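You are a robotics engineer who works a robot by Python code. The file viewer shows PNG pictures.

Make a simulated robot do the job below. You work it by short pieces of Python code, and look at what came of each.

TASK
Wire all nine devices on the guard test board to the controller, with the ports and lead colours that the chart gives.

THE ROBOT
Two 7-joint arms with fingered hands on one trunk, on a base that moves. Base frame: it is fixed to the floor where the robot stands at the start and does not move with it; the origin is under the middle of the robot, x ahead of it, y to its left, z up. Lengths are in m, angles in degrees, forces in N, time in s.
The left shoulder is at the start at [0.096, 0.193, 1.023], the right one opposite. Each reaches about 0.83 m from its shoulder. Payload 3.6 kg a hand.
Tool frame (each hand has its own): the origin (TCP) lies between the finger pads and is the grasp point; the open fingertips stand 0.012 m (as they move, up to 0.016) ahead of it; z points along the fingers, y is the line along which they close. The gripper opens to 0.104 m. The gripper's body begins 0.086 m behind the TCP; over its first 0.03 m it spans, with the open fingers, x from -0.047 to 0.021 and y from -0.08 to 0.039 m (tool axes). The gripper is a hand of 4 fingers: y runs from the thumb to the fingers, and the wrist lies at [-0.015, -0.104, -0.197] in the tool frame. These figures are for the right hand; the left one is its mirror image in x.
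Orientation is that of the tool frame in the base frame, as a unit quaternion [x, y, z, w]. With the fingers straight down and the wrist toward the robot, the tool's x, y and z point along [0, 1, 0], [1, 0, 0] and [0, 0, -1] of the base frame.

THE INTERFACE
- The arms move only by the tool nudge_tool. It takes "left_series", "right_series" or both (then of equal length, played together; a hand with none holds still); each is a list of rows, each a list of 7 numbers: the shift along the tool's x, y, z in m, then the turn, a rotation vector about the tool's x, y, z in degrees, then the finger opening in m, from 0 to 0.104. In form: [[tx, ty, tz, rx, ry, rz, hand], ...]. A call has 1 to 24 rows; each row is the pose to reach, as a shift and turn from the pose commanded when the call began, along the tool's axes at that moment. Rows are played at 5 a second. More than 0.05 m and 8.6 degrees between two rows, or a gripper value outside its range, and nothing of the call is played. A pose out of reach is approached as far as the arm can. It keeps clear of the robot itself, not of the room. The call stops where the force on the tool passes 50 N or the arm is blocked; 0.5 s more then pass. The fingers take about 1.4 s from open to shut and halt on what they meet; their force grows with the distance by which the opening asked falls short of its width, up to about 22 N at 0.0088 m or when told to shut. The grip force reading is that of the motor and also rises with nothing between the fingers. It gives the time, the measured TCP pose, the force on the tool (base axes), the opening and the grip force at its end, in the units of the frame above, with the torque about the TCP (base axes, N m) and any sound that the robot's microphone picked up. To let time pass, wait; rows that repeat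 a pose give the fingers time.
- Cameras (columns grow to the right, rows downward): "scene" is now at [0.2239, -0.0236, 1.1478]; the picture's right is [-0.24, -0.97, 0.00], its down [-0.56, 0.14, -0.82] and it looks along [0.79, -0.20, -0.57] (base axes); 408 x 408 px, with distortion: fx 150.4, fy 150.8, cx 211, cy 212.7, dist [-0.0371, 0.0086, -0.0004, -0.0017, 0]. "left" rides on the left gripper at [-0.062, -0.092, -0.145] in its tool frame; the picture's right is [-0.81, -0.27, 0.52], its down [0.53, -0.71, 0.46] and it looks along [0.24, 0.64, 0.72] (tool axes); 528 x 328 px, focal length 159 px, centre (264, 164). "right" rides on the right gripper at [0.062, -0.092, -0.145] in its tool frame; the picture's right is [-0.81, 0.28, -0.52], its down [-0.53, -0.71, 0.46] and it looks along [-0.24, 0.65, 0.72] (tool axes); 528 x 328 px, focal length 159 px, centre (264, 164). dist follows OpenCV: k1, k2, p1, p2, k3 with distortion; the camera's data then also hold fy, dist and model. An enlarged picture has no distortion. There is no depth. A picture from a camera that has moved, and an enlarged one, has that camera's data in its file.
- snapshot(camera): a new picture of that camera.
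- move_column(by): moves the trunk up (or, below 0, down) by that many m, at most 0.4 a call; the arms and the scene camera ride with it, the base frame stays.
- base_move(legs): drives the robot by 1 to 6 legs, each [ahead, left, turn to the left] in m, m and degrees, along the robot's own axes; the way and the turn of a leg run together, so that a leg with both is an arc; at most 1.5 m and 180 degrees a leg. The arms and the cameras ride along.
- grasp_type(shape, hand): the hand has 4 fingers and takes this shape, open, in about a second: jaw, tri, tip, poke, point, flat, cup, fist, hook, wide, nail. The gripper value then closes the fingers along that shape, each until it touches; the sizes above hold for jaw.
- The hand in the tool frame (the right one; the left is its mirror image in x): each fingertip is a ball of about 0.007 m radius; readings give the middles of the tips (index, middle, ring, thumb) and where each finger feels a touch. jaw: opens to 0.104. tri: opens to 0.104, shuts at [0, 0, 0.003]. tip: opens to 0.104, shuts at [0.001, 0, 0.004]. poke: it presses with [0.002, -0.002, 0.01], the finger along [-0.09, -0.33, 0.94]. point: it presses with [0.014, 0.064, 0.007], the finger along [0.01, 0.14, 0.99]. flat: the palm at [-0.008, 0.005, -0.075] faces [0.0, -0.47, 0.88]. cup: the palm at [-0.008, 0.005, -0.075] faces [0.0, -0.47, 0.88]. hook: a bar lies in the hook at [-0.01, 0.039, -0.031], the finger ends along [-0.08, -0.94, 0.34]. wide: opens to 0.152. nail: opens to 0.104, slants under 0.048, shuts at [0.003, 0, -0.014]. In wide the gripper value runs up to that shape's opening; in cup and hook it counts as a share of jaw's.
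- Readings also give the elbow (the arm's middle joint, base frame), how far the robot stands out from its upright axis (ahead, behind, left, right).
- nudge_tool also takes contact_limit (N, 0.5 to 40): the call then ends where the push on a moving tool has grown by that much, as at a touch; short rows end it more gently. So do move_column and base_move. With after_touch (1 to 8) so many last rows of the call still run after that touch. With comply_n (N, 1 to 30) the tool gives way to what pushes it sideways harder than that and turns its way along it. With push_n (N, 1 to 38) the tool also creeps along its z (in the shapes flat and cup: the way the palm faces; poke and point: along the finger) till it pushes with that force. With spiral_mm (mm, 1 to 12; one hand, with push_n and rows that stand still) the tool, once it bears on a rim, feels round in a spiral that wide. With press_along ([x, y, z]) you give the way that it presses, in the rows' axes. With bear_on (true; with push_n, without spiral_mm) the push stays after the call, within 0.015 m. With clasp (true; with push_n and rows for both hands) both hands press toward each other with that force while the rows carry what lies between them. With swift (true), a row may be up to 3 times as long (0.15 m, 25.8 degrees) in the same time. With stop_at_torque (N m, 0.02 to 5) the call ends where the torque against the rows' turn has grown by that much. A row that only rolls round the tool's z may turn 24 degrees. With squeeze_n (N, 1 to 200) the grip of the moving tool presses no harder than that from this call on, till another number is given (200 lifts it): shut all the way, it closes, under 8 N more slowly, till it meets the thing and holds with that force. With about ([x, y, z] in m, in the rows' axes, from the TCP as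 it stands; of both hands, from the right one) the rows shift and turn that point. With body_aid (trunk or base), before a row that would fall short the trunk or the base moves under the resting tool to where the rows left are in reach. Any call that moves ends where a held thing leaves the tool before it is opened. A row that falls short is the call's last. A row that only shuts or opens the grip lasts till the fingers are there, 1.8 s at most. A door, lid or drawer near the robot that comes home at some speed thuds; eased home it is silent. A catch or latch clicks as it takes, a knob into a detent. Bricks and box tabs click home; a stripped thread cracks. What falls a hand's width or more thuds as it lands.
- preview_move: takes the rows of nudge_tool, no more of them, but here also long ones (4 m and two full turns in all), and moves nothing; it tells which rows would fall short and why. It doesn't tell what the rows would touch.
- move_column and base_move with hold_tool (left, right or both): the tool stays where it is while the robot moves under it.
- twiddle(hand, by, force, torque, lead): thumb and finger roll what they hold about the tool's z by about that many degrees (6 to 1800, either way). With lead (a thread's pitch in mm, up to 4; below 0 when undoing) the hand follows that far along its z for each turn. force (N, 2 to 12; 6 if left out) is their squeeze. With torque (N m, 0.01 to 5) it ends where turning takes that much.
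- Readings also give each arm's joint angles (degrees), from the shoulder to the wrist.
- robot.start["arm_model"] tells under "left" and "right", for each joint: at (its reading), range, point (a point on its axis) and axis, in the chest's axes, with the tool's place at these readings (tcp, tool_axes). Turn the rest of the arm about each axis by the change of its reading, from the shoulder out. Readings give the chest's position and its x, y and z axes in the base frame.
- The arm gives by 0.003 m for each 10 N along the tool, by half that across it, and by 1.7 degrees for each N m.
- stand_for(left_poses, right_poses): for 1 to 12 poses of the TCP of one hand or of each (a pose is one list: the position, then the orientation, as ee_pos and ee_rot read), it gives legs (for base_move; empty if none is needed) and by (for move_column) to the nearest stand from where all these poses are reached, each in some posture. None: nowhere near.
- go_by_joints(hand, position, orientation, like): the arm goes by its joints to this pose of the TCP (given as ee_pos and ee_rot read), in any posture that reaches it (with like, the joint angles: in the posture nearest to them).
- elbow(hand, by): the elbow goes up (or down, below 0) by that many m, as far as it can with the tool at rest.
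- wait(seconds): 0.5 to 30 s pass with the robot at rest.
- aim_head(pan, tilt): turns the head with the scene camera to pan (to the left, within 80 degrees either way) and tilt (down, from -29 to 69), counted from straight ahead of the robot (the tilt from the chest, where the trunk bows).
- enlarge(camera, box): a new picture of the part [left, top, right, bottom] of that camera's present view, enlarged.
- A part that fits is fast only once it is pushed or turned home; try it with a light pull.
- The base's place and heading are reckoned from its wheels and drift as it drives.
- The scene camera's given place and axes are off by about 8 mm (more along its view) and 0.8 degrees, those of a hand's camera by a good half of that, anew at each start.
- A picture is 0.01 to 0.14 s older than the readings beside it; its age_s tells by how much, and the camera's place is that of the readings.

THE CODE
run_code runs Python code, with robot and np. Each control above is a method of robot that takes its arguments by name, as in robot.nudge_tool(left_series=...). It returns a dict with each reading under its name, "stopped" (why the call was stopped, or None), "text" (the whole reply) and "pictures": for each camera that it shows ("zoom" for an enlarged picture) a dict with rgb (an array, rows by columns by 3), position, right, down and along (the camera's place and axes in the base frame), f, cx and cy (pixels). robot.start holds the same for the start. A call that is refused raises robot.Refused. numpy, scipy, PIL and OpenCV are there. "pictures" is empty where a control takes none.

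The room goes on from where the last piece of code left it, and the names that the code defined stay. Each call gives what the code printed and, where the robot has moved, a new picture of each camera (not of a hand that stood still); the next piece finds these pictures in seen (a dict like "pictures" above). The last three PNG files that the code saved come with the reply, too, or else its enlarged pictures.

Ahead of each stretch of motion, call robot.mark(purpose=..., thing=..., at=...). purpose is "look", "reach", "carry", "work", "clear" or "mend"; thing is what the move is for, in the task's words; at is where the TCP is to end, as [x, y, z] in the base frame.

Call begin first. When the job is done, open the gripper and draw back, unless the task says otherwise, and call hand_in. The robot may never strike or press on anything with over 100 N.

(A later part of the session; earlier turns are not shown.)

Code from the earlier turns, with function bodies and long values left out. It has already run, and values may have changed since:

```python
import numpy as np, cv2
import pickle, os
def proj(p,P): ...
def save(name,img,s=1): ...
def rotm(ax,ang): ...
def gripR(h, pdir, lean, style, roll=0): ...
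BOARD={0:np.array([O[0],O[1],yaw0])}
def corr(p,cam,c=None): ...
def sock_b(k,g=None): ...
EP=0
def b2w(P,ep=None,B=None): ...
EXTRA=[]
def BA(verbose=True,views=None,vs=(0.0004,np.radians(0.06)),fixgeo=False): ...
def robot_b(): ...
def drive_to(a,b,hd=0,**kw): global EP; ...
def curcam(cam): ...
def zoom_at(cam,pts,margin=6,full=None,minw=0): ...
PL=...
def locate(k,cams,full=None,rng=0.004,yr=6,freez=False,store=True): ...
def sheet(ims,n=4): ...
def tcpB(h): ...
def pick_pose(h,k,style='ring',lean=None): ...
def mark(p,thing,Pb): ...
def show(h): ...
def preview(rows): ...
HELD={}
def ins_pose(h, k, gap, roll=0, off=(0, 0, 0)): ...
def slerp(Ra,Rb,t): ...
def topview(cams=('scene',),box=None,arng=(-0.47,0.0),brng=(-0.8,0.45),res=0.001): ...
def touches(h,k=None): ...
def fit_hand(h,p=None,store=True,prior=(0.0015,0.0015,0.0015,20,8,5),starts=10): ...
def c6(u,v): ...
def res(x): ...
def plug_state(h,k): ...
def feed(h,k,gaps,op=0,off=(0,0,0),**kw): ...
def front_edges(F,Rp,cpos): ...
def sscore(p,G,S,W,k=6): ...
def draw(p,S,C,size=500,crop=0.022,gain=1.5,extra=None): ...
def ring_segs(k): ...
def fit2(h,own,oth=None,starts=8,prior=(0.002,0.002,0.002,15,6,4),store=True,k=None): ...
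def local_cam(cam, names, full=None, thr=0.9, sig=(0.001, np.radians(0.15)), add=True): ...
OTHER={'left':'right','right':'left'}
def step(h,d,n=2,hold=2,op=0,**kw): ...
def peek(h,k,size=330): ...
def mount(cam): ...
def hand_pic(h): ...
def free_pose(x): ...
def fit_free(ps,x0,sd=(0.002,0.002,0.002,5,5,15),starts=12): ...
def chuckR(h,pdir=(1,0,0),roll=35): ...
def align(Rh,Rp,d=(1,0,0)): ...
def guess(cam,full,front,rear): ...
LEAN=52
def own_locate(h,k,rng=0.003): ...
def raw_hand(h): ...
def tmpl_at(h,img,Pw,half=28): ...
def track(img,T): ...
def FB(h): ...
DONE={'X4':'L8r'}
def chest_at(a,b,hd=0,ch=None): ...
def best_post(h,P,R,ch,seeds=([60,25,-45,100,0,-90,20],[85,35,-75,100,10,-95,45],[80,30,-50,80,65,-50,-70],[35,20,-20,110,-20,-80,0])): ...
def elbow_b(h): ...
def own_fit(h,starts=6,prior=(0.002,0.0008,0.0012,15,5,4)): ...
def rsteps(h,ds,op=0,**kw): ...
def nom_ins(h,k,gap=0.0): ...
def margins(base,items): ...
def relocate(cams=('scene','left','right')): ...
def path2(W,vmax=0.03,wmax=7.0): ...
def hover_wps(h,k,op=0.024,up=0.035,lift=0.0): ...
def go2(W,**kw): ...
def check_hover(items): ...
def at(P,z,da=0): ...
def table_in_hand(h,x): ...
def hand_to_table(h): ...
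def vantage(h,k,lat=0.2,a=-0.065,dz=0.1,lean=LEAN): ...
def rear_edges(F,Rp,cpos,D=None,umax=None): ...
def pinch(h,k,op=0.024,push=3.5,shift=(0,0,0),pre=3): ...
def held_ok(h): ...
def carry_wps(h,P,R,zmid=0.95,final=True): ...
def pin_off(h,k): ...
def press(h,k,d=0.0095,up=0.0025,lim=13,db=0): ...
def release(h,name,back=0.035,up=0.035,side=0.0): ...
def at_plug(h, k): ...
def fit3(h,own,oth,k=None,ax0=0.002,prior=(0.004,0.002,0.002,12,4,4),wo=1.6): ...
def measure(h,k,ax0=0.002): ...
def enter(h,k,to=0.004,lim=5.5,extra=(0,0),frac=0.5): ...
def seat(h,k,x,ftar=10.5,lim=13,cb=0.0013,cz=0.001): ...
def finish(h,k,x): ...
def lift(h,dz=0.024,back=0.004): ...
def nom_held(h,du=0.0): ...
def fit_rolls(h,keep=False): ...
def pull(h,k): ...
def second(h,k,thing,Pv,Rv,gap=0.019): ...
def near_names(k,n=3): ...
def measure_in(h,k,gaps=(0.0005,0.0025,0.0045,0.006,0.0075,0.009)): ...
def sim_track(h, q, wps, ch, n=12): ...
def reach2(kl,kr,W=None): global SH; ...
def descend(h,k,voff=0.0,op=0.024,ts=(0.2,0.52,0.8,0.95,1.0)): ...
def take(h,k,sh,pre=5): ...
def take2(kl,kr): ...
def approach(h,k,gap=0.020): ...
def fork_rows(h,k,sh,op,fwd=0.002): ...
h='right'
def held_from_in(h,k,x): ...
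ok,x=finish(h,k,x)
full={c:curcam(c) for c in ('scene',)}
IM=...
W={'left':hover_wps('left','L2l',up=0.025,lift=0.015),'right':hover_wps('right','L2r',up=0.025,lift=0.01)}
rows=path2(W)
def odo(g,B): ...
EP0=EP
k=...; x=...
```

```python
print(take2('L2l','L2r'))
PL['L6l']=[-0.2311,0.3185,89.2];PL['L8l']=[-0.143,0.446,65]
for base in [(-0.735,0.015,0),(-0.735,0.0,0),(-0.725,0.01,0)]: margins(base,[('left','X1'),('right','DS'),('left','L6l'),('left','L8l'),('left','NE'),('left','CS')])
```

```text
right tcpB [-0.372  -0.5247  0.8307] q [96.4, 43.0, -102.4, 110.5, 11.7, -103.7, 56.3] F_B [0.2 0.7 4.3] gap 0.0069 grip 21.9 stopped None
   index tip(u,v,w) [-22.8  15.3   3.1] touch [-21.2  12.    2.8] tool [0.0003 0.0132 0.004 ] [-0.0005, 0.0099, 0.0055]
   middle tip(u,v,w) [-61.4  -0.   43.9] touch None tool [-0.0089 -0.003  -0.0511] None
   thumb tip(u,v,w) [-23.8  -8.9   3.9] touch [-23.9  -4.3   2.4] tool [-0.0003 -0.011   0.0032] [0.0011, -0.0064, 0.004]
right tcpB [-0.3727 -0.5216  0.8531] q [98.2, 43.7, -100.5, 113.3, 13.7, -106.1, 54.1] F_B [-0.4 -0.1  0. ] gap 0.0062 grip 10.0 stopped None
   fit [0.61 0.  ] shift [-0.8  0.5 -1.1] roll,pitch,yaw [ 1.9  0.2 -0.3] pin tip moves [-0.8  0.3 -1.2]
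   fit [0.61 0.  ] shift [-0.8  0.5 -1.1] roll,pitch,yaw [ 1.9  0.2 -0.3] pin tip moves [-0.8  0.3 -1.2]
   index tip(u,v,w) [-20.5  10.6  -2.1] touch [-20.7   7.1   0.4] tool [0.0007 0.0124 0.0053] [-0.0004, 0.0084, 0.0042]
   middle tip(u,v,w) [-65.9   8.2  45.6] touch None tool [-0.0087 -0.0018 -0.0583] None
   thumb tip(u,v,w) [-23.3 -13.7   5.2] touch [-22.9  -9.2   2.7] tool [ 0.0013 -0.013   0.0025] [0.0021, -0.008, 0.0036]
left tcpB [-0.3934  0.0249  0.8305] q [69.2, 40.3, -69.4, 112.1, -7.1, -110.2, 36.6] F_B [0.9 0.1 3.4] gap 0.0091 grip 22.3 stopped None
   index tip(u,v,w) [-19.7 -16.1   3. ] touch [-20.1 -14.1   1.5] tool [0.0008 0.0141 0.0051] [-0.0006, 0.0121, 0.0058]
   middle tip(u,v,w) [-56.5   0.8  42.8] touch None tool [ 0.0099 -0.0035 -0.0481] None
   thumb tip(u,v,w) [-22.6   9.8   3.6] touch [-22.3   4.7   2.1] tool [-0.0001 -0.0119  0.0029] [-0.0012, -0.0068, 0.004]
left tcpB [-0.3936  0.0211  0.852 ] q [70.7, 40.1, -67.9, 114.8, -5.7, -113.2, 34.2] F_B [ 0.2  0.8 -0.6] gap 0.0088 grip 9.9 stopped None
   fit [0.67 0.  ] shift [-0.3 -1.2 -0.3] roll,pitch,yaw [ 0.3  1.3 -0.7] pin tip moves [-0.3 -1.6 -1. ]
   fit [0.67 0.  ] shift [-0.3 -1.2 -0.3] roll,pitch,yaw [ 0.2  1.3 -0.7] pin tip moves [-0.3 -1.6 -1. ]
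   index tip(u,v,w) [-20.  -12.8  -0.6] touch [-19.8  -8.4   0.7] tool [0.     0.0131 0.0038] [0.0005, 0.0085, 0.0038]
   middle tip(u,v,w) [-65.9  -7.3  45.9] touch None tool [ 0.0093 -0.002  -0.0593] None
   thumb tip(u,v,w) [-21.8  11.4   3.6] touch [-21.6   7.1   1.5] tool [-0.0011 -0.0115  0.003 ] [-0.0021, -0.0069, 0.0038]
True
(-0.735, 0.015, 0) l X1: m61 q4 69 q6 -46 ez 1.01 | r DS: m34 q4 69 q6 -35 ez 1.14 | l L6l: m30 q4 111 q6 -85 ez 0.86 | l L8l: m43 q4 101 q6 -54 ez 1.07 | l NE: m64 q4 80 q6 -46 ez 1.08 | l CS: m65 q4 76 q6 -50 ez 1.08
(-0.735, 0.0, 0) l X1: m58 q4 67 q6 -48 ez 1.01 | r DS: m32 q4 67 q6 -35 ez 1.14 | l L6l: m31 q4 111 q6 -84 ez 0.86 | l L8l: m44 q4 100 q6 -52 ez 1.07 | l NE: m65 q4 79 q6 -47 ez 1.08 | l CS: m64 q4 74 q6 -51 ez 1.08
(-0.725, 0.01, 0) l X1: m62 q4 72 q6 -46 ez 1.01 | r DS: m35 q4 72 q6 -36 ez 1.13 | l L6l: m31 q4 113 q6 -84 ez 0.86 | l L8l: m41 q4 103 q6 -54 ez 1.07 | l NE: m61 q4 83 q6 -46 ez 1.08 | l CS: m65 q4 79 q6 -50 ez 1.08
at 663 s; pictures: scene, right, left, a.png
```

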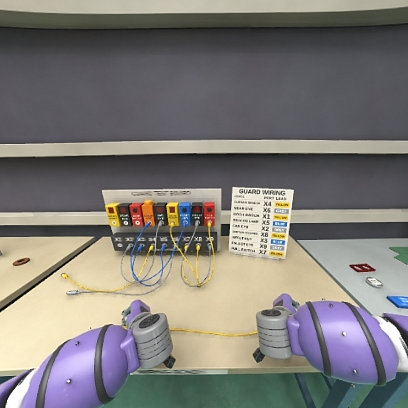

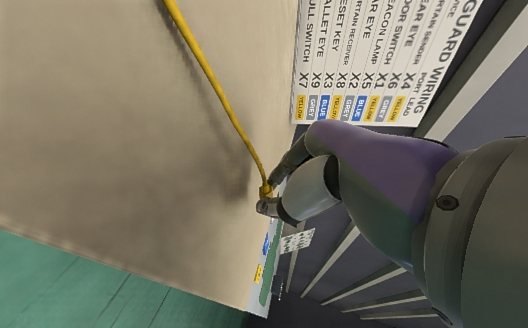

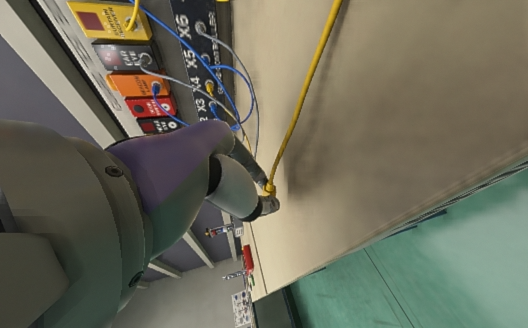

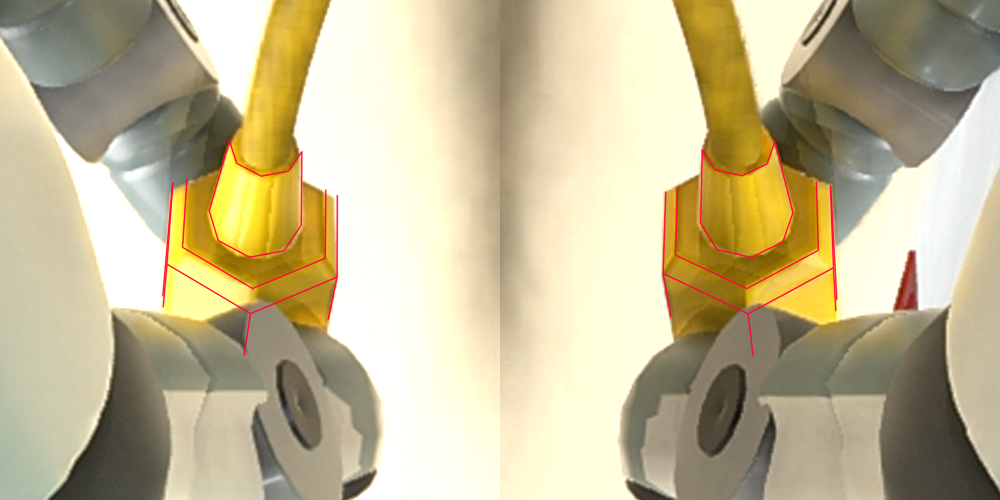

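```python
h='left';k='X1';P,R=ins_pose(h,k,0.020)
mark('carry','yellow lead, to X1 and the door switch',ins_pose(h,k,0)[0])
c=robot_b();goal=np.array([-0.738,0.0]);D=np.r_[goal-c[:2],0]
Rv=gripR('right',[1,0,0],LEAN,'ring');Pl=np.array([-0.16,0.245,1.035])-D;Pv=np.array([-0.14,0.02,1.065])-D
p0,R0=tcpB(h);pr,Rr=tcpB('right')
W={h:[(np.array([-0.365,0.008,0.945]),slerp(R0,R,0.52),0),(Pl,R,0)],'right':[(np.array([-0.35,-0.40,0.96]),slerp(Rr,Rv,0.5),0),(Pv,Rv,0)]}
r=go2(W,vmax=0.024,wmax=6.0)
if r and not r['stopped']:
    r=drive_to(*goal,0);relocate();touches('left');touches('right');show('left');show('right')
save('a.png',topview(arng=(-0.45,0.02),brng=(-0.7,0.55),res=0.00125))
```

```text
left tcpB [-0.3053 -0.0013  1.0345] q [97.6, 75.7, -66.0, 111.6, 98.3, -33.8, -79.5] F_B [-0.3  0.5 -0.6] gap 0.0093 grip 10.0 stopped None
right tcpB [-0.2838 -0.2258  1.0639] q [129.4, 35.2, -97.1, 108.8, 54.6, -38.0, -12.1] F_B [-0.   0.5  0.4] gap 0.0052 grip 10.5 stopped None
  elbow left [-0.7112  0.2386  1.1396] err [-2.  -0.4 -0.5]
  elbow right [-0.544  -0.5963  1.215 ] err [-0.5  0.2 -1.1]
drive [0.145 0.245] 0.0 stopped None now [-0.7368 -0.0061  0.082 ]
scene f 434.4 {'CS': 0.97, 'NE': 0.94, 'DS': 0.96, 'X1': 0.95} mean off [-0.  -2.1  0.3]
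left f 345.2 {'X1': 0.98} mean off [ 0.  -1.   0.3]
right f 289.6 {'CS': 0.95, 'X1': 0.94} mean off [-0.  -3.1 -1.4]
robot [-0.7373 -0.0045  0.0974] board [ 1.152   0.0565 -0.4398]
   index tip(u,v,w) [-20.  -12.8  -0.6] touch [-20.9  -9.3  -0.8] tool [0.     0.0131 0.0038] [-0.0012, 0.0096, 0.0036]
   middle tip(u,v,w) [-66.2  -7.1  45.6] touch None tool [ 0.0089 -0.0021 -0.0594] None
   thumb tip(u,v,w) [-22.4  12.6   3.5] touch [-21.6   6.5   1.7] tool [-0.0017 -0.0127  0.0027] [-0.0018, -0.0064, 0.0036]
   index tip(u,v,w) [-20.9  11.9  -2.8] touch [-22.1   7.5  -1.3] tool [0.0013 0.0138 0.0052] [0.0016, 0.0092, 0.004]
   middle tip(u,v,w) [-67.4   8.1  45.1] touch None tool [-0.0074 -0.0018 -0.0592] None
   thumb tip(u,v,w) [-23.5 -12.7   4.4] touch [-22.3  -7.    2.5] tool [ 0.0018 -0.0118  0.0026] [0.0015, -0.0058, 0.0039]
left tcpB [-0.1607  0.2436  1.0347] q [97.6, 75.7, -66.0, 111.6, 98.3, -33.8, -79.4] F_B [0.7 0.1 0.3] gap 0.0098 grip 9.9 stopped None
right tcpB [-0.1402  0.0194  1.0641] q [129.4, 35.2, -97.1, 108.8, 54.5, -38.0, -12.0] F_B [0.  0.2 0.1] gap 0.0057 grip 10.2 stopped None
at 672 s; pictures: scene, right, left, a.png
```

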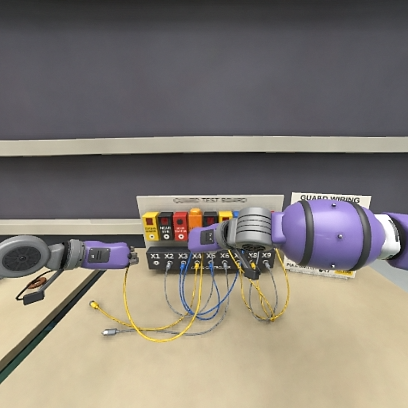

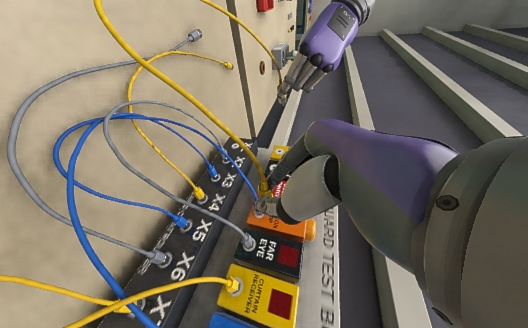

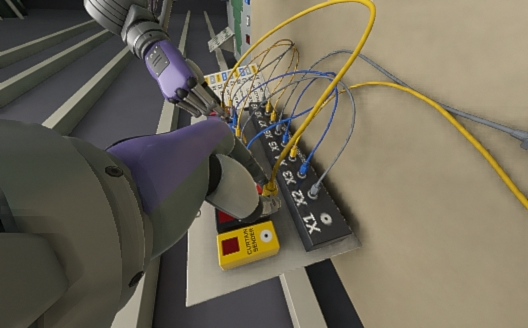

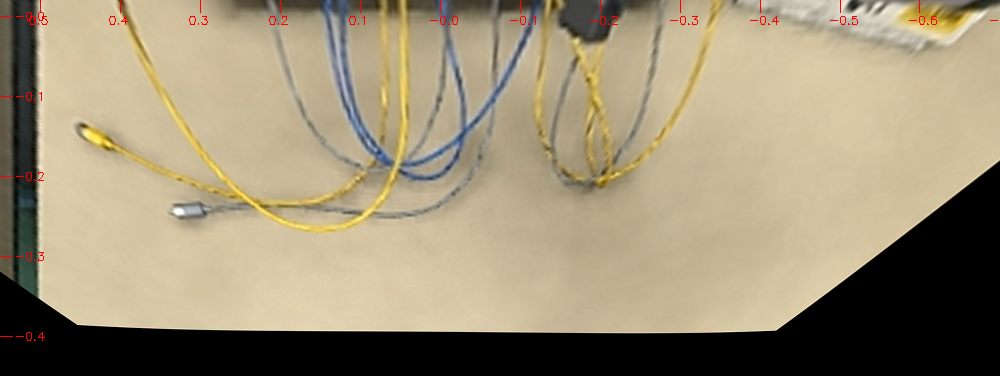

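```python
def relock(h):
    F,Rp=HELD[h];sg=1 if h=='right' else -1;ro=np.degrees(np.arcsin(-Rp[1,2]*np.sign(Rp[1,1])))
    HELD[h]=(F,Rp@rotm([1,0,0],np.radians(max(0,17-abs(ro))*sg)))
    return fit2(h,hand_pic(h),None,starts=4,prior=(0.001,0.0015,0.0015,5,4,4))
relock(h);P,R=ins_pose(h,k,0.020,off=(0,0.0012,0))
W={h:[(np.array([-0.115,0.246,0.945]),R,0),(P+[-0.025,0,0.004],R,0),(P,R,0)],'right':[(np.array([-0.095,0.025,1.05]),Rv,0)]}
r=go2(W,vmax=0.02,wmax=5)
if r and not r['stopped']: touches(h);relock(h);save('a.png',measure(h,k,ax0=0.004))
```

```text
fit [0.65 0.  ] shift [ 0.2  0.1 -1.1] roll,pitch,yaw [-4.9 -3.8  2.9] pin tip moves [0.1 1.7 1. ]
   fit [0.65 0.  ] shift [ 0.2  0.1 -1.1] roll,pitch,yaw [-5.  -3.8  2.9] pin tip moves [0.1 1.7 1. ]
left tcpB [-0.0424  0.2431  0.8993] q [88.6, 48.8, -63.1, 69.4, 114.9, -38.8, -117.4] F_B [-0.3 -0.3 -0.4] gap 0.0082 grip 10.0 stopped None
right tcpB [-0.0969  0.0253  1.0485] q [127.7, 30.9, -98.7, 97.5, 59.3, -32.0, -20.2] F_B [ 0.1 -0.4 -0.1] gap 0.0056 grip 9.9 stopped None
  elbow left [-0.465   0.407   1.0624] err [0.8 1.  1. ]
  elbow right [-0.3861 -0.332   1.2041] err [-1.9  0.3 -1.5]
   index tip(u,v,w) [-20.9 -12.7  -2.1] touch [-20.2  -8.7  -1.3] tool [0.     0.0131 0.0038] [-0.0003, 0.0091, 0.0047]
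   middle tip(u,v,w) [-63.8 -14.1  47.5] touch None tool [ 0.0089 -0.0021 -0.0594] None
   thumb tip(u,v,w) [-20.4  10.8   7.9] touch [-20.2   6.2   3.8] tool [-0.0001 -0.0124  0.0029] [-0.0014, -0.0067, 0.0046]
   fit [0.6 0. ] shift [0.6 0.3 1.3] roll,pitch,yaw [ 2.  -0.1 -3.8] pin tip moves [ 0.6 -1.9  1.4]
   fit [0.6 0. ] shift [0.7 0.2 1.3] roll,pitch,yaw [ 2.  -0.1 -3.8] pin tip moves [ 0.6 -1.9  1.4]
   left no rings
   right {'CS': [-1.3, -0.3]} -> d [ 0.3 -0.3 -0.1] [ 0.05  0.04 -0.  ] res 0.03
   fit [0.58 0.45] shift [ 2.6 -2.4 -1.8] roll,pitch,yaw [ 1.5 -2.1 -0.1] pin tip moves [ 2.5 -2.5 -0.6]
   fit [0.58 0.45] shift [ 2.5 -2.4 -1.8] roll,pitch,yaw [ 1.5 -2.1 -0.1] pin tip moves [ 2.5 -2.5 -0.6]
   fit [0.58 0.45] shift [ 2.5 -2.5 -1.8] roll,pitch,yaw [ 1.5 -2.2 -0.1] pin tip moves [ 2.5 -2.5 -0.6]
   face gap 16.2 mm pin tip off (b,z) [-1.7  3.3] axis (b,z) deg [-2.7  3.5]
at 676 s; pictures: scene, right, left, a.png
```

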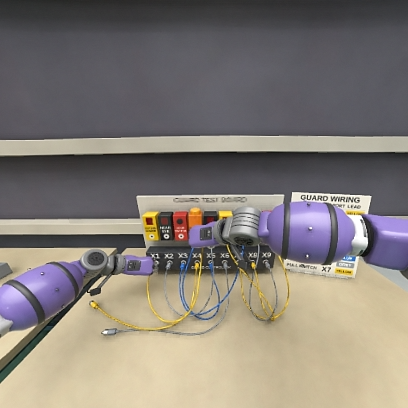

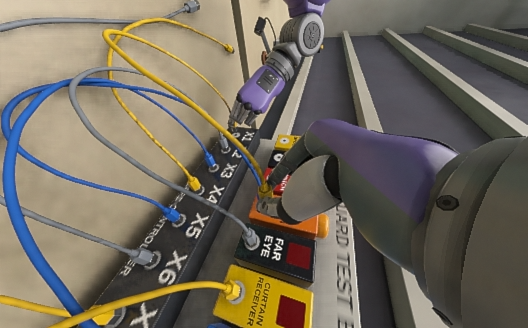

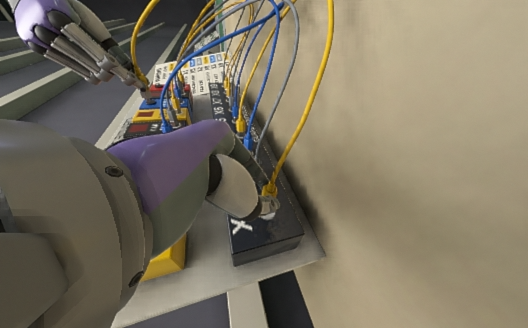

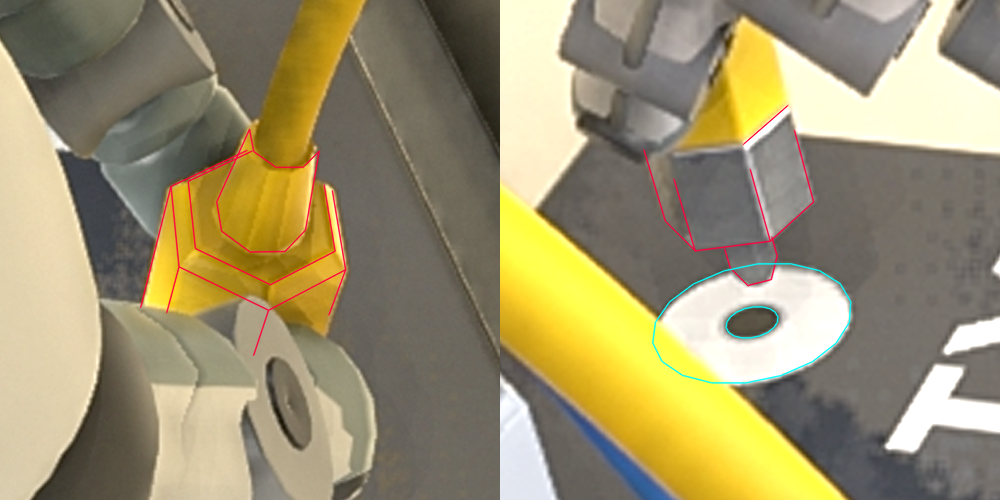

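```python
ims=[]
for kk in ('X1','X2'):
    z=corr(zoom_at('left',[b2w(sock_b(kk))],margin=20),'left');ims.append(draw(z,ring_segs(kk),b2w(sock_b(kk)),crop=0.02,gain=1.1))
save('a.png',np.hstack(ims))
z=corr(curcam('left'),'left');s=sock_b('X1');print(proj(z,b2w([s,s+[0,0.001,0],s+[0,0,0.001]])))
```

```text
[[266.7892 211.3054]
 [267.0142 211.9753]
 [266.0652 211.4698]]
at 676 s; pictures: a.png
```

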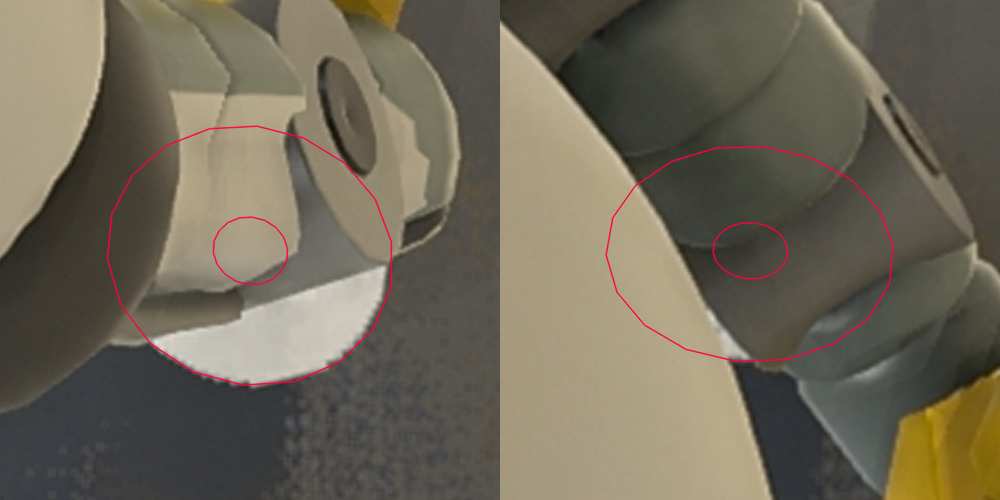

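```python
mark('work','yellow lead, press plug into X1',ins_pose(h,k,0.0)[0])
enter(h,k,frac=0.4,extra=(0,0.0003));x,im=measure_in(h,k);save('a.png',im)
```

```text
left tcpB [-0.0327  0.2438  0.8976] q [90.1, 46.3, -63.1, 64.8, 114.6, -41.0, -117.4] F_B [-2.9 -0.4 -0.9] gap 0.0089 grip 14.5 stopped None
   index tip(u,v,w) [-24.4  -9.1  -1.3] touch [-23.6  -6.5  -0.8] tool [-0.0015  0.0118  0.0036] [-0.0012, 0.0092, 0.0044]
   middle tip(u,v,w) [-64.  -11.7  50.6] touch None tool [ 0.0089 -0.0021 -0.0594] None
   thumb tip(u,v,w) [-24.4  11.6   6.7] touch [-24.3   8.5   3.8] tool [-0.0006 -0.0104  0.0029] [-0.0019, -0.0065, 0.0041]
   face gap 6.6 mm pin tip off (b,z) [-0.7  0.9] axis (b,z) deg [-2.3  2.4]
   left no rings
   right {'CS': [-1.3, -0.3]} -> d [ 0.3 -0.3 -0.1] [ 0.05  0.04 -0.  ] res 0.02
   in-hole fit 1.14 gap 6.8 yaw -0.6 pitch 2.2 roll -22 [0.1 0.6]
   in-hole fit 1.14 gap 6.8 yaw -0.6 pitch 2.2 roll -22 [0.1 0.6]
   in-hole fit 1.08 gap 3.6 yaw 1.0 pitch 3.0 roll -27 [-1.4 -0.3]
at 680 s; pictures: scene, left, a.png
```

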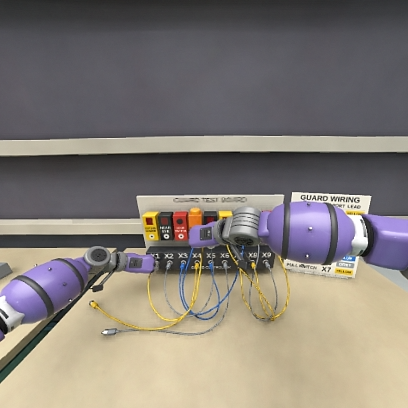

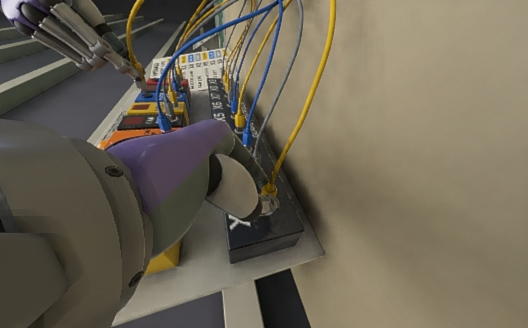

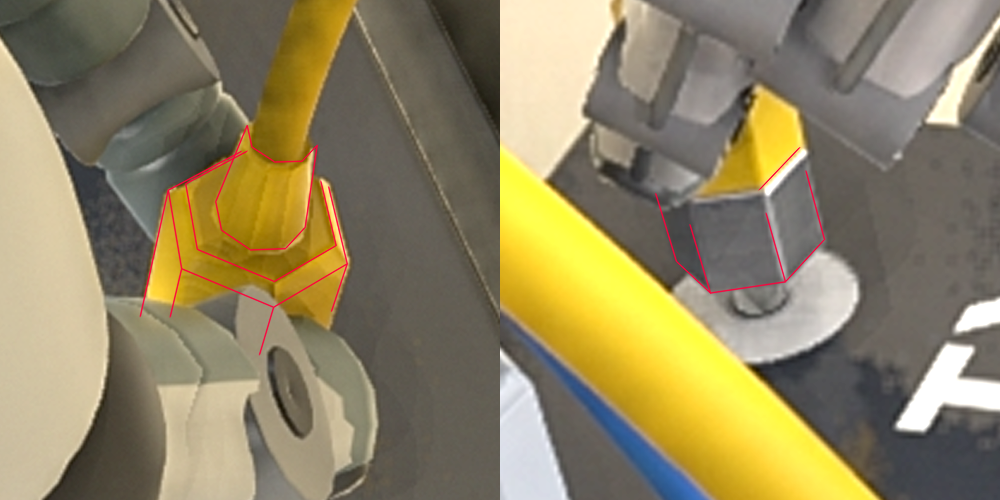

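```python
def second(h,k,thing,Pv,Rv,gap=0.019):
    o=OTHER[h];relock(h)
    P,R=ins_pose(h,k,gap);pl,Rl=tcpB(h);pr,Rr=tcpB(o);mark('carry',thing,ins_pose(h,k,0)[0])
    m=P+(pl-P)*0.18;m[0]=P[0]-0.028;m[2]=max(m[2],P[2]+0.008)
    W={h:[(m,R,0),(P,R,0)],o:[(pr+(Pv-pr)*[1,0.6,0.6]+[-0.01,0,0],slerp(Rr,Rv,0.6),0.03),(Pv,Rv,0.03)]}
    r=go2(W,vmax=0.022,wmax=5)
    if r and not r['stopped']: touches(h);relock(h);save('a.png',measure(h,k,ax0=0.002))
x2=x.copy();x2[2]-=0.7
ok,x=finish(h,k,x2);print(ok)
if ok:
    os.rename('a.png','b.png')
    release('left','yellow lead, plug in X1');DONE['X1']='L2l'
    h='right';k='DS'
    second(h,k,'yellow lead, plug to the door switch',*vantage('left',k,lat=0.235,a=-0.085,dz=0.01),gap=0.018)
```

```text
seat [10.5  1.   1.7]
>>> heard: snap
left tcpB [-0.0254  0.2425  0.8975] q [90.9, 44.0, -62.3, 60.7, 115.1, -43.2, -119.5] F_B [-10.4  -2.8  -0.1] gap 0.008 grip 22.3 stopped None
   index tip(u,v,w) [-23.6  -9.9  -1.5] touch [-24.   -6.8  -0.8] tool [-0.0009  0.0126  0.0041] [-0.0014, 0.0095, 0.0041]
   middle tip(u,v,w) [-64.4 -12.2  50. ] touch None tool [ 0.0083 -0.0015 -0.0594] None
   thumb tip(u,v,w) [-24.9  12.    5.9] touch [-25.3   7.8   3.6] tool [-0.0016 -0.0105  0.0031] [-0.0025, -0.0058, 0.0034]
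left tcpB [-0.0278  0.2427  0.8975] q [90.0, 45.2, -62.4, 63.3, 114.2, -41.3, -118.0] F_B [ 6.2  0.  -0.7] gap 0.0074 grip 22.3 stopped None
pull 6.2 N
   left no rings
   right {'CS': [-1.4, -0.3]} -> d [ 0.3 -0.4 -0.1] [ 0.06  0.04 -0.  ] res 0.03
   in-hole fit 1.22 gap -1.1 yaw -1.2 pitch 3.0 roll -23 [-1.1  0.1]
   in-hole fit 1.22 gap -1.2 yaw -1.0 pitch 3.0 roll -24 [-1.  0.]
   in-hole fit 1.03 gap 4.3 yaw -5.3 pitch -1.1 roll -22 [ 0.1 -0.1]
True
left tcpB [-0.0634  0.2394  0.9314] q [91.6, 53.9, -65.8, 78.3, 111.1, -38.2, -107.1] F_B [-0.3 -0.1  0.3] gap 0.0297 grip 0.1 stopped None
   fit [0.63 0.  ] shift [-0.3  0.6 -0.7] roll,pitch,yaw [ 2.9 -3.6 -0.3] pin tip moves [-0.4  0.5  1.3]
   fit [0.63 0.  ] shift [-0.4  0.6 -0.6] roll,pitch,yaw [ 2.8 -3.6 -0.3] pin tip moves [-0.5  0.4  1.4]
right tcpB [-0.0416  0.1177  1.0316] q [124.6, 9.5, -99.2, 69.0, 73.8, -28.6, -33.8] F_B [-0.   0.8  0.3] gap 0.0057 grip 9.8 stopped None
left tcpB [-0.0831  0.3569  1.0334] q [99.1, 64.4, -59.6, 73.0, 120.6, -54.5, -114.4] F_B [-0.6  0.9 -0.5] gap 0.0297 grip 0.0 stopped None
  elbow right [-0.3517 -0.2176  1.1927] err [ 0.1 -0.2  3.5]
  elbow left [-0.5123  0.4584  1.1238] err [1.9 1.7 0.2]
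   index tip(u,v,w) [-20.8  11.   -3.4] touch [-20.8   7.4  -0. ] tool [0.0013 0.0138 0.0052] [-0.0002, 0.0093, 0.0039]
   middle tip(u,v,w) [-64.1  12.2  47.4] touch None tool [-0.0074 -0.0018 -0.0592] None
   thumb tip(u,v,w) [-21.1 -13.3   7.4] touch [-20.8  -8.6   4.7] tool [ 0.0002 -0.0127  0.0035] [0.0007, -0.0074, 0.0043]
   fit [0.59 0.  ] shift [0.6 0.3 0. ] roll,pitch,yaw [-0.5 -1.4  0.7] pin tip moves [0.6 0.7 0.8]
   fit [0.59 0.  ] shift [0.5 0.2 0.1] roll,pitch,yaw [-0.5 -1.5  0.6] pin tip moves [0.5 0.6 0.9]
   right no rings
   left no rings
   fit [0.57 0.49] shift [ 1.2 -1.  -1.4] roll,pitch,yaw [-2.6 -1.5 -0.3] pin tip moves [ 1.1 -1.2 -0.6]
   fit [0.57 0.49] shift [ 1.1 -1.  -1.4] roll,pitch,yaw [-2.7 -1.5 -0.2] pin tip moves [ 1.1 -1.1 -0.6]
   fit [0.57 0.49] shift [ 1.2 -1.  -1.4] roll,pitch,yaw [-2.6 -1.5 -0.3] pin tip moves [ 1.2 -1.2 -0.6]
   face gap 16.2 mm pin tip off (b,z) [-0.8  3.6] axis (b,z) deg [-0.8  2.9]
at 689 s; pictures: scene, right, left, b.png, a.png
```

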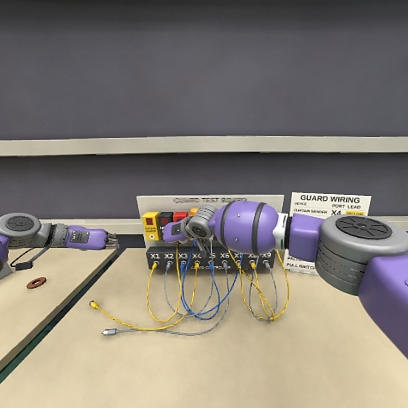

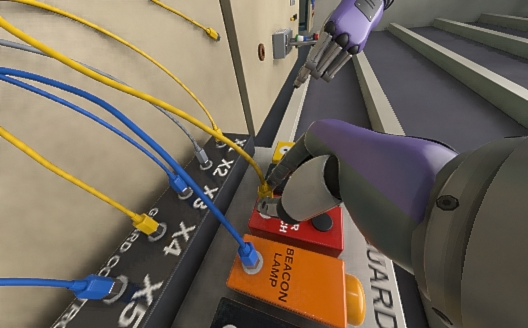

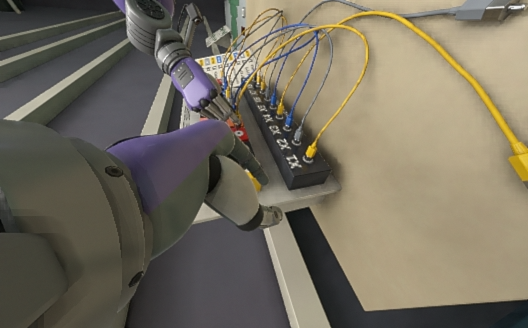

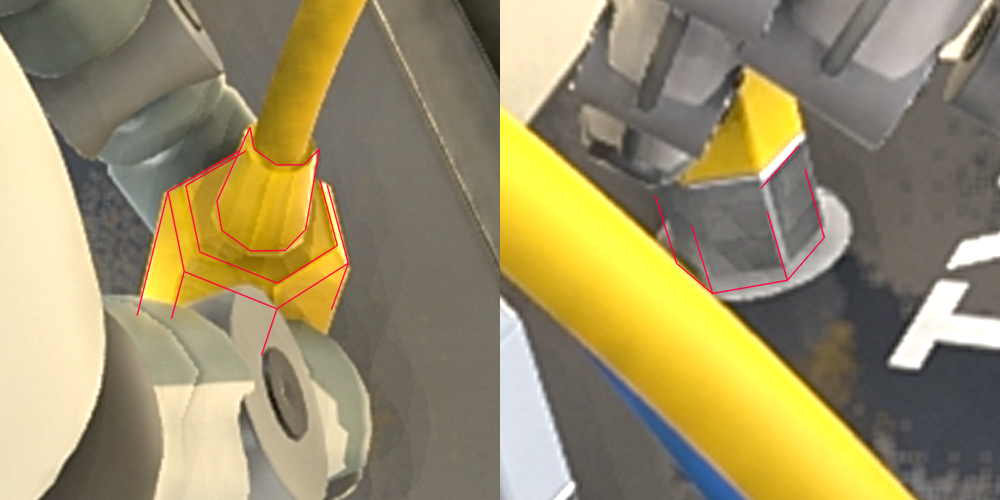

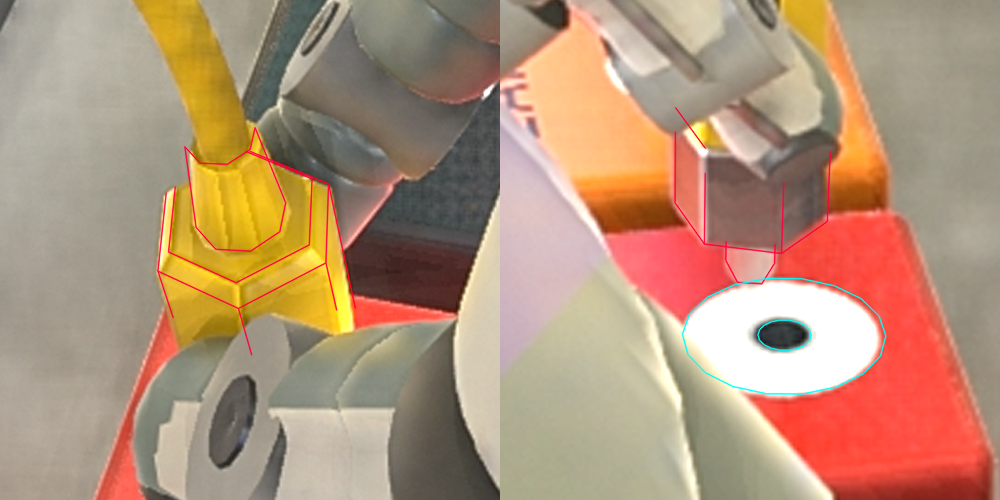

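```python
print(DONE);h='right';k='DS';show('right');show('left');touches(h);plug_state(h,k)
ims=[]
for kk in ('DS','BL'):
    z=corr(zoom_at('right',[b2w(sock_b(kk))],margin=24),'right');ims.append(draw(z,ring_segs(kk),b2w(sock_b(kk)),crop=0.02,gain=1.0))
save('a.png',np.hstack(ims))
z=corr(curcam('right'),'right');s=sock_b('BL');print(proj(z,b2w([s,s+[0,0.001,0],s+[0,0,0.001]])))
```

```text
{'X4': 'L8r', 'X6': 'L6r', 'X5': 'L5r', 'BL': 'L5l', 'X8': 'L9l', 'X9': 'L7r', 'PE': 'L7l', 'X7': 'L4l', 'PS': 'L4r', 'X3': 'L3l', 'RK': 'L3r', 'CR': 'L9r', 'X2': 'L1l', 'FE': 'L1r', 'X1': 'L2l'}
right tcpB [-0.0416  0.1177  1.0316] q [124.6, 9.5, -99.2, 69.0, 73.8, -28.6, -33.8] F_B [-0.   0.8  0.3] gap 0.0057 grip 9.8 stopped None
left tcpB [-0.0831  0.3569  1.0334] q [99.1, 64.4, -59.6, 73.0, 120.6, -54.5, -114.4] F_B [-0.6  0.9 -0.5] gap 0.0297 grip 0.0 stopped None
   index tip(u,v,w) [-22.6  11.8  -1.4] touch [-22.4   8.1   1.8] tool [0.0013 0.0138 0.0052] [-0.0002, 0.0093, 0.0039]
   middle tip(u,v,w) [-63.2  10.5  51.6] touch None tool [-0.0074 -0.0018 -0.0592] None
   thumb tip(u,v,w) [-22.5 -13.    8.1] touch [-22.4  -8.2   5.7] tool [ 0.0002 -0.0127  0.0035] [0.0007, -0.0074, 0.0043]
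   face gap 16.2 mm pin tip off (b,z) [-0.8  3.6] axis (b,z) deg [-0.8  2.9]
[[252.5896 261.4613]
 [252.9007 260.4127]
 [253.4789 261.7413]]
at 689 s; pictures: a.png
```

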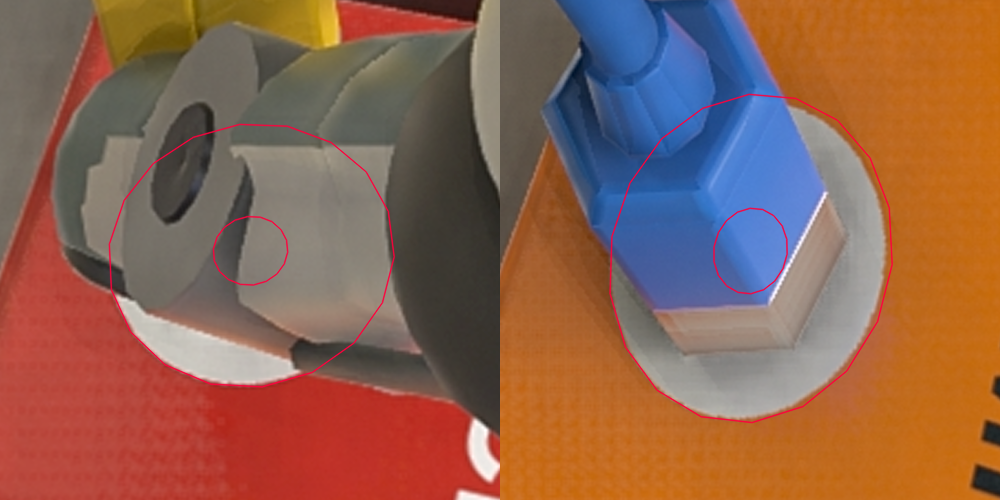

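```python
mark('work','yellow lead, press plug into the door switch',ins_pose(h,k,0.0)[0])
enter(h,k,frac=0.3);x,im=measure_in(h,k);save('a.png',im)
```

```text
right tcpB [-0.0337  0.1205  1.0259] q [123.1, 8.1, -97.8, 64.4, 80.6, -28.6, -42.6] F_B [-1.1 -0.2  0.4] gap 0.0068 grip 17.7 stopped stopped in row 6 (right hand): the force on the tool changed by as much as was asked; the commanded pose now lies on the row's line, as far along as the tool got
   index tip(u,v,w) [-22.6   9.5   0.3] touch [-21.2   6.9   1.8] tool [0.0006 0.0111 0.0045] [-0.0008, 0.0081, 0.005]
   middle tip(u,v,w) [-63.2  10.5  51.6] touch None tool [-0.0074 -0.0018 -0.0592] None
   thumb tip(u,v,w) [-23.9 -12.4   8.4] touch [-23.7  -8.8   4.5] tool [ 0.0008 -0.0122  0.0022] [0.0026, -0.0076, 0.0042]
   face gap 8.3 mm pin tip off (b,z) [ 2.6 -2.7] axis (b,z) deg [0.3 1.9]
   right no rings
   left no rings
   in-hole fit 1.03 gap 8.8 yaw -0.7 pitch 3.2 roll 17 [-0.1 -1.9]
   in-hole fit 1.01 gap 7.2 yaw -2.5 pitch 4.3 roll 21 [-0.3 -1.7]
   in-hole fit 1.01 gap 7.3 yaw -2.5 pitch 4.3 roll 21 [-0.3 -1.7]
at 691 s; pictures: scene, right, a.png
```

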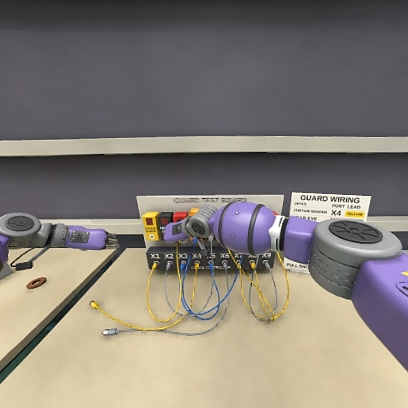

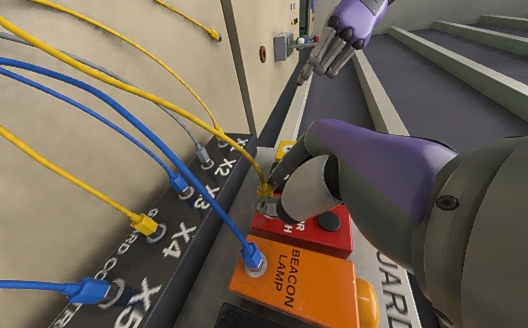

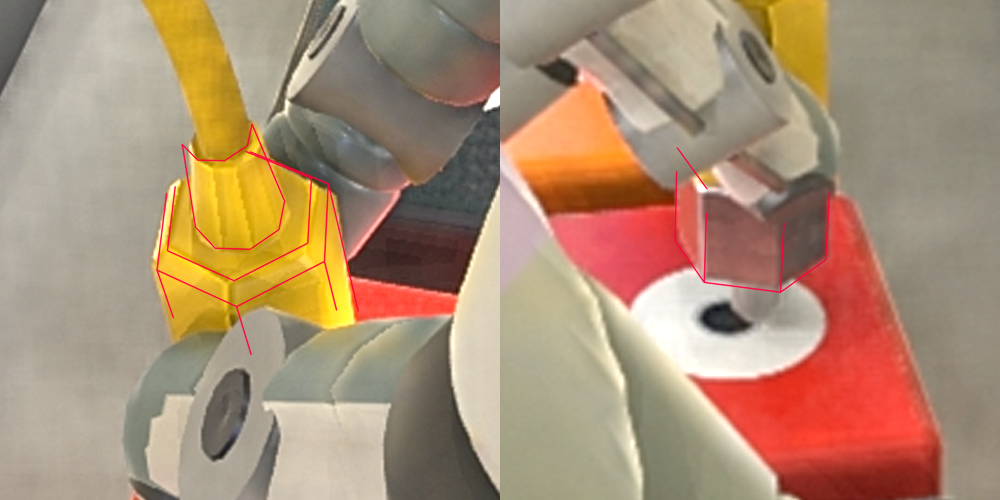

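```python
F,Rp=HELD[h];HELD[h]=(F-Rp[:,0]*0.0012-Rp[:,1]*0.001,Rp)
save('a.png',measure(h,k,ax0=0.0))
ims=[]
for kk in ('DS','BL'):
    z=corr(zoom_at('right',[b2w(sock_b(kk))],margin=24),'right');ims.append(draw(z,ring_segs(kk),b2w(sock_b(kk)),crop=0.02,gain=1.0))
save('b.png',np.hstack(ims))
```

```text
right no rings
   left no rings
   fit [0.57 0.43] shift [ 0.9 -1.   0.3] roll,pitch,yaw [ 9.4  0.2 -1.4] pin tip moves [ 0.9 -1.7  0.2]
   fit [0.57 0.43] shift [ 0.9 -1.   0.3] roll,pitch,yaw [ 9.3  0.2 -1.4] pin tip moves [ 0.9 -1.7  0.2]
   fit [0.57 0.43] shift [ 0.9 -1.   0.3] roll,pitch,yaw [ 9.3  0.2 -1.3] pin tip moves [ 0.8 -1.7  0.2]
   face gap 8.6 mm pin tip off (b,z) [-0.1 -3.3] axis (b,z) deg [-1.   1.4]
at 691 s; pictures: a.png, b.png
```

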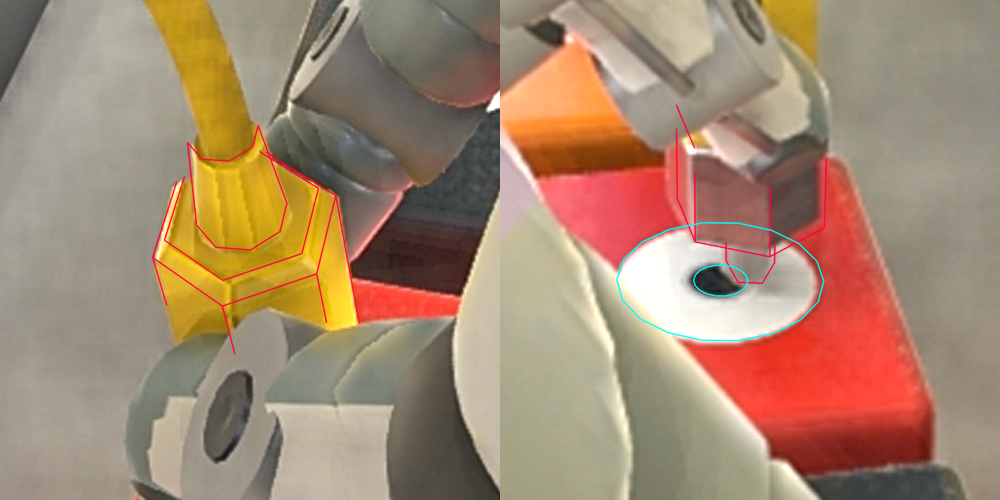

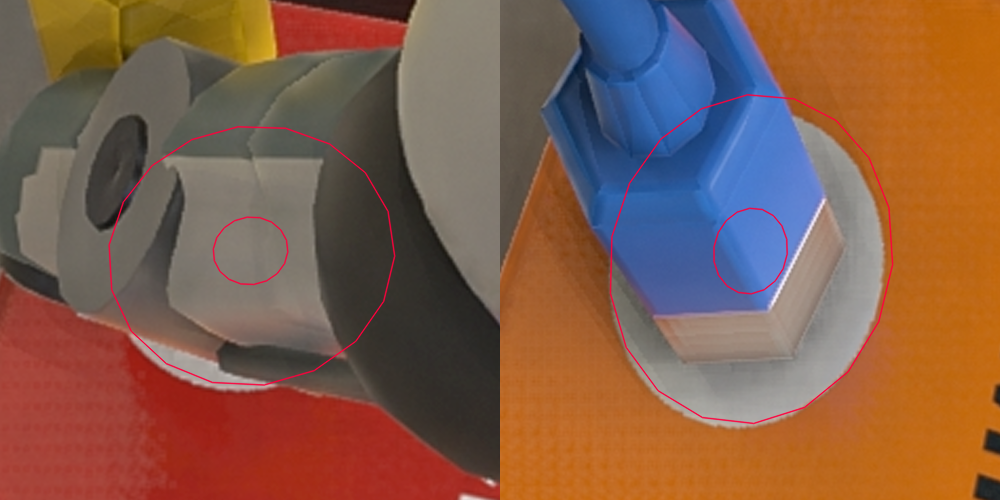

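```python
r=rsteps(h,[[-0.0015,0,0.0008],[-0.0015,-0.0003,0.0026],[-0.001,-0.0003,0.0032],[0.001,-0.0003,0.0032],[0.003,-0.0003,0.0032],[0.0048,-0.0003,0.0032],[0.0048,-0.0003,0.0032]],contact_limit=6.5)
touches(h);x,im=measure_in(h,k);save('a.png',im)
```

```text
right tcpB [-0.0303  0.1191  1.0274] q [122.9, 7.6, -96.9, 62.9, 82.3, -29.3, -45.0] F_B [-4.3 -1.4 -0.9] gap 0.0062 grip 22.0 stopped None
   index tip(u,v,w) [-23.7  10.9  -3. ] touch [-22.8   7.7  -0.5] tool [0.0023 0.0113 0.0045] [0.0012, 0.0073, 0.0045]
   middle tip(u,v,w) [-63.4  19.7  48.7] touch None tool [-0.0074 -0.0018 -0.0592] None
   thumb tip(u,v,w) [-23.3  -9.    9.7] touch [-23.   -5.4   6.2] tool [ 0.0008 -0.0122  0.0022] [0.0016, -0.0074, 0.0036]
   right no rings
   left no rings
   in-hole fit 1.18 gap 7.7 yaw 2.1 pitch -0.2 roll 18 [ 0.  -0.5]
   in-hole fit 1.18 gap 7.7 yaw 2.1 pitch -0.2 roll 18 [ 0.  -0.5]
   in-hole fit 1.15 gap 5.7 yaw 1.1 pitch 1.5 roll 19 [ 0.7 -0.2]
at 692 s; pictures: scene, right, a.png
```

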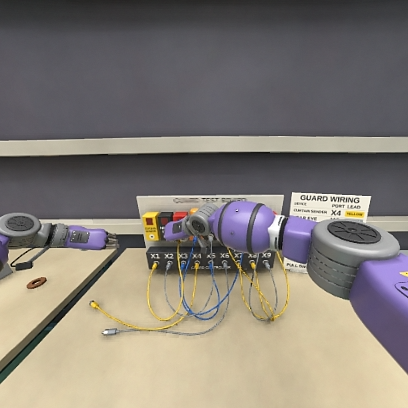

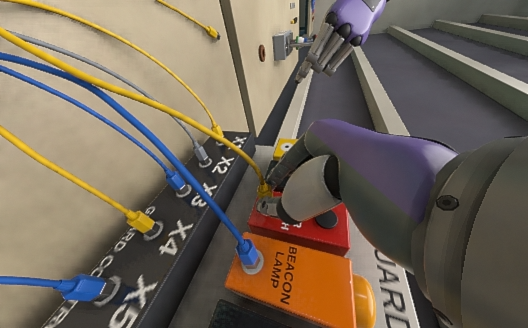

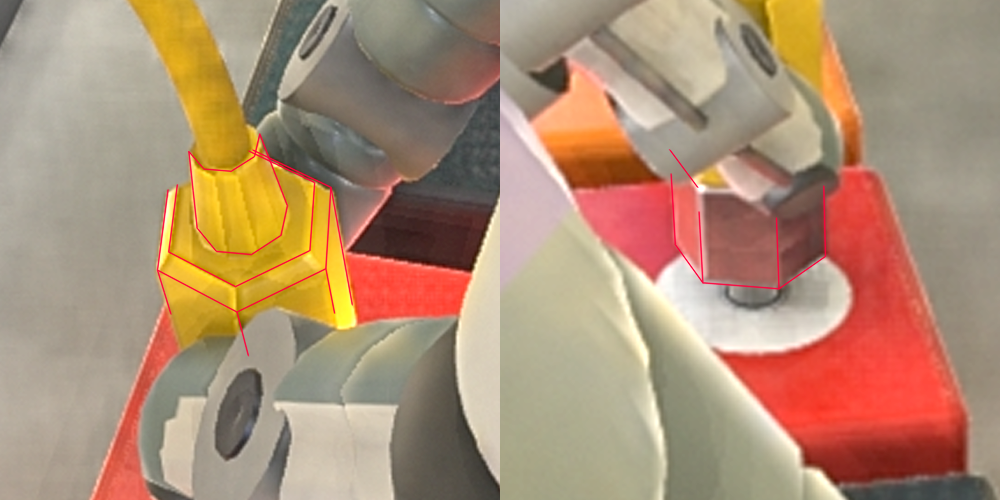

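```python
x2=x.copy();x2[0]=0.0067;x2[1]=0.0;x2[2]=0.5
ok,x=finish(h,k,x2);print(ok)
```

```text
seat [ 9.6 -1.   1. ]
>>> heard: snap
right tcpB [-0.023   0.1204  1.0299] q [122.1, 6.5, -95.5, 59.7, 85.2, -29.9, -49.6] F_B [-9.2  0.8 -0.4] gap 0.0062 grip 22.4 stopped None
   index tip(u,v,w) [-22.7  11.2  -1.3] touch [-22.8   7.3   0.2] tool [0.0004 0.0108 0.0041] [0.0009, 0.0066, 0.0041]
   middle tip(u,v,w) [-63.4  19.7  48.7] touch None tool [-0.0074 -0.0018 -0.0592] None
   thumb tip(u,v,w) [-24.2  -9.6   7.8] touch [-24.1  -5.8   5.1] tool [ 0.0028 -0.0118  0.0029] [0.0032, -0.0073, 0.0036]
right tcpB [-0.0259  0.1178  1.0269] q [122.4, 7.2, -96.2, 61.6, 82.8, -29.4, -46.4] F_B [ 1.4 -0.3 -0.2] gap 0.0053 grip 9.7 stopped None
pull 1.4 N
   right {'CS': [-0.6, 0.7]} -> d [-0.4 -0.2  0. ] [ 0.03 -0.04 -0.01] res 0.02
   left no rings
   in-hole fit 1.17 gap 0.2 yaw 1.5 pitch 2.2 roll 19 [0.  0.7]
   in-hole fit 1.17 gap 0.1 yaw 1.2 pitch 2.2 roll 19 [-0.   0.7]
   in-hole fit 1.06 gap 9.8 yaw 8.5 pitch -3.5 roll 22 [-0.2 -0.5]
False
at 696 s; pictures: scene, right, a.png
```

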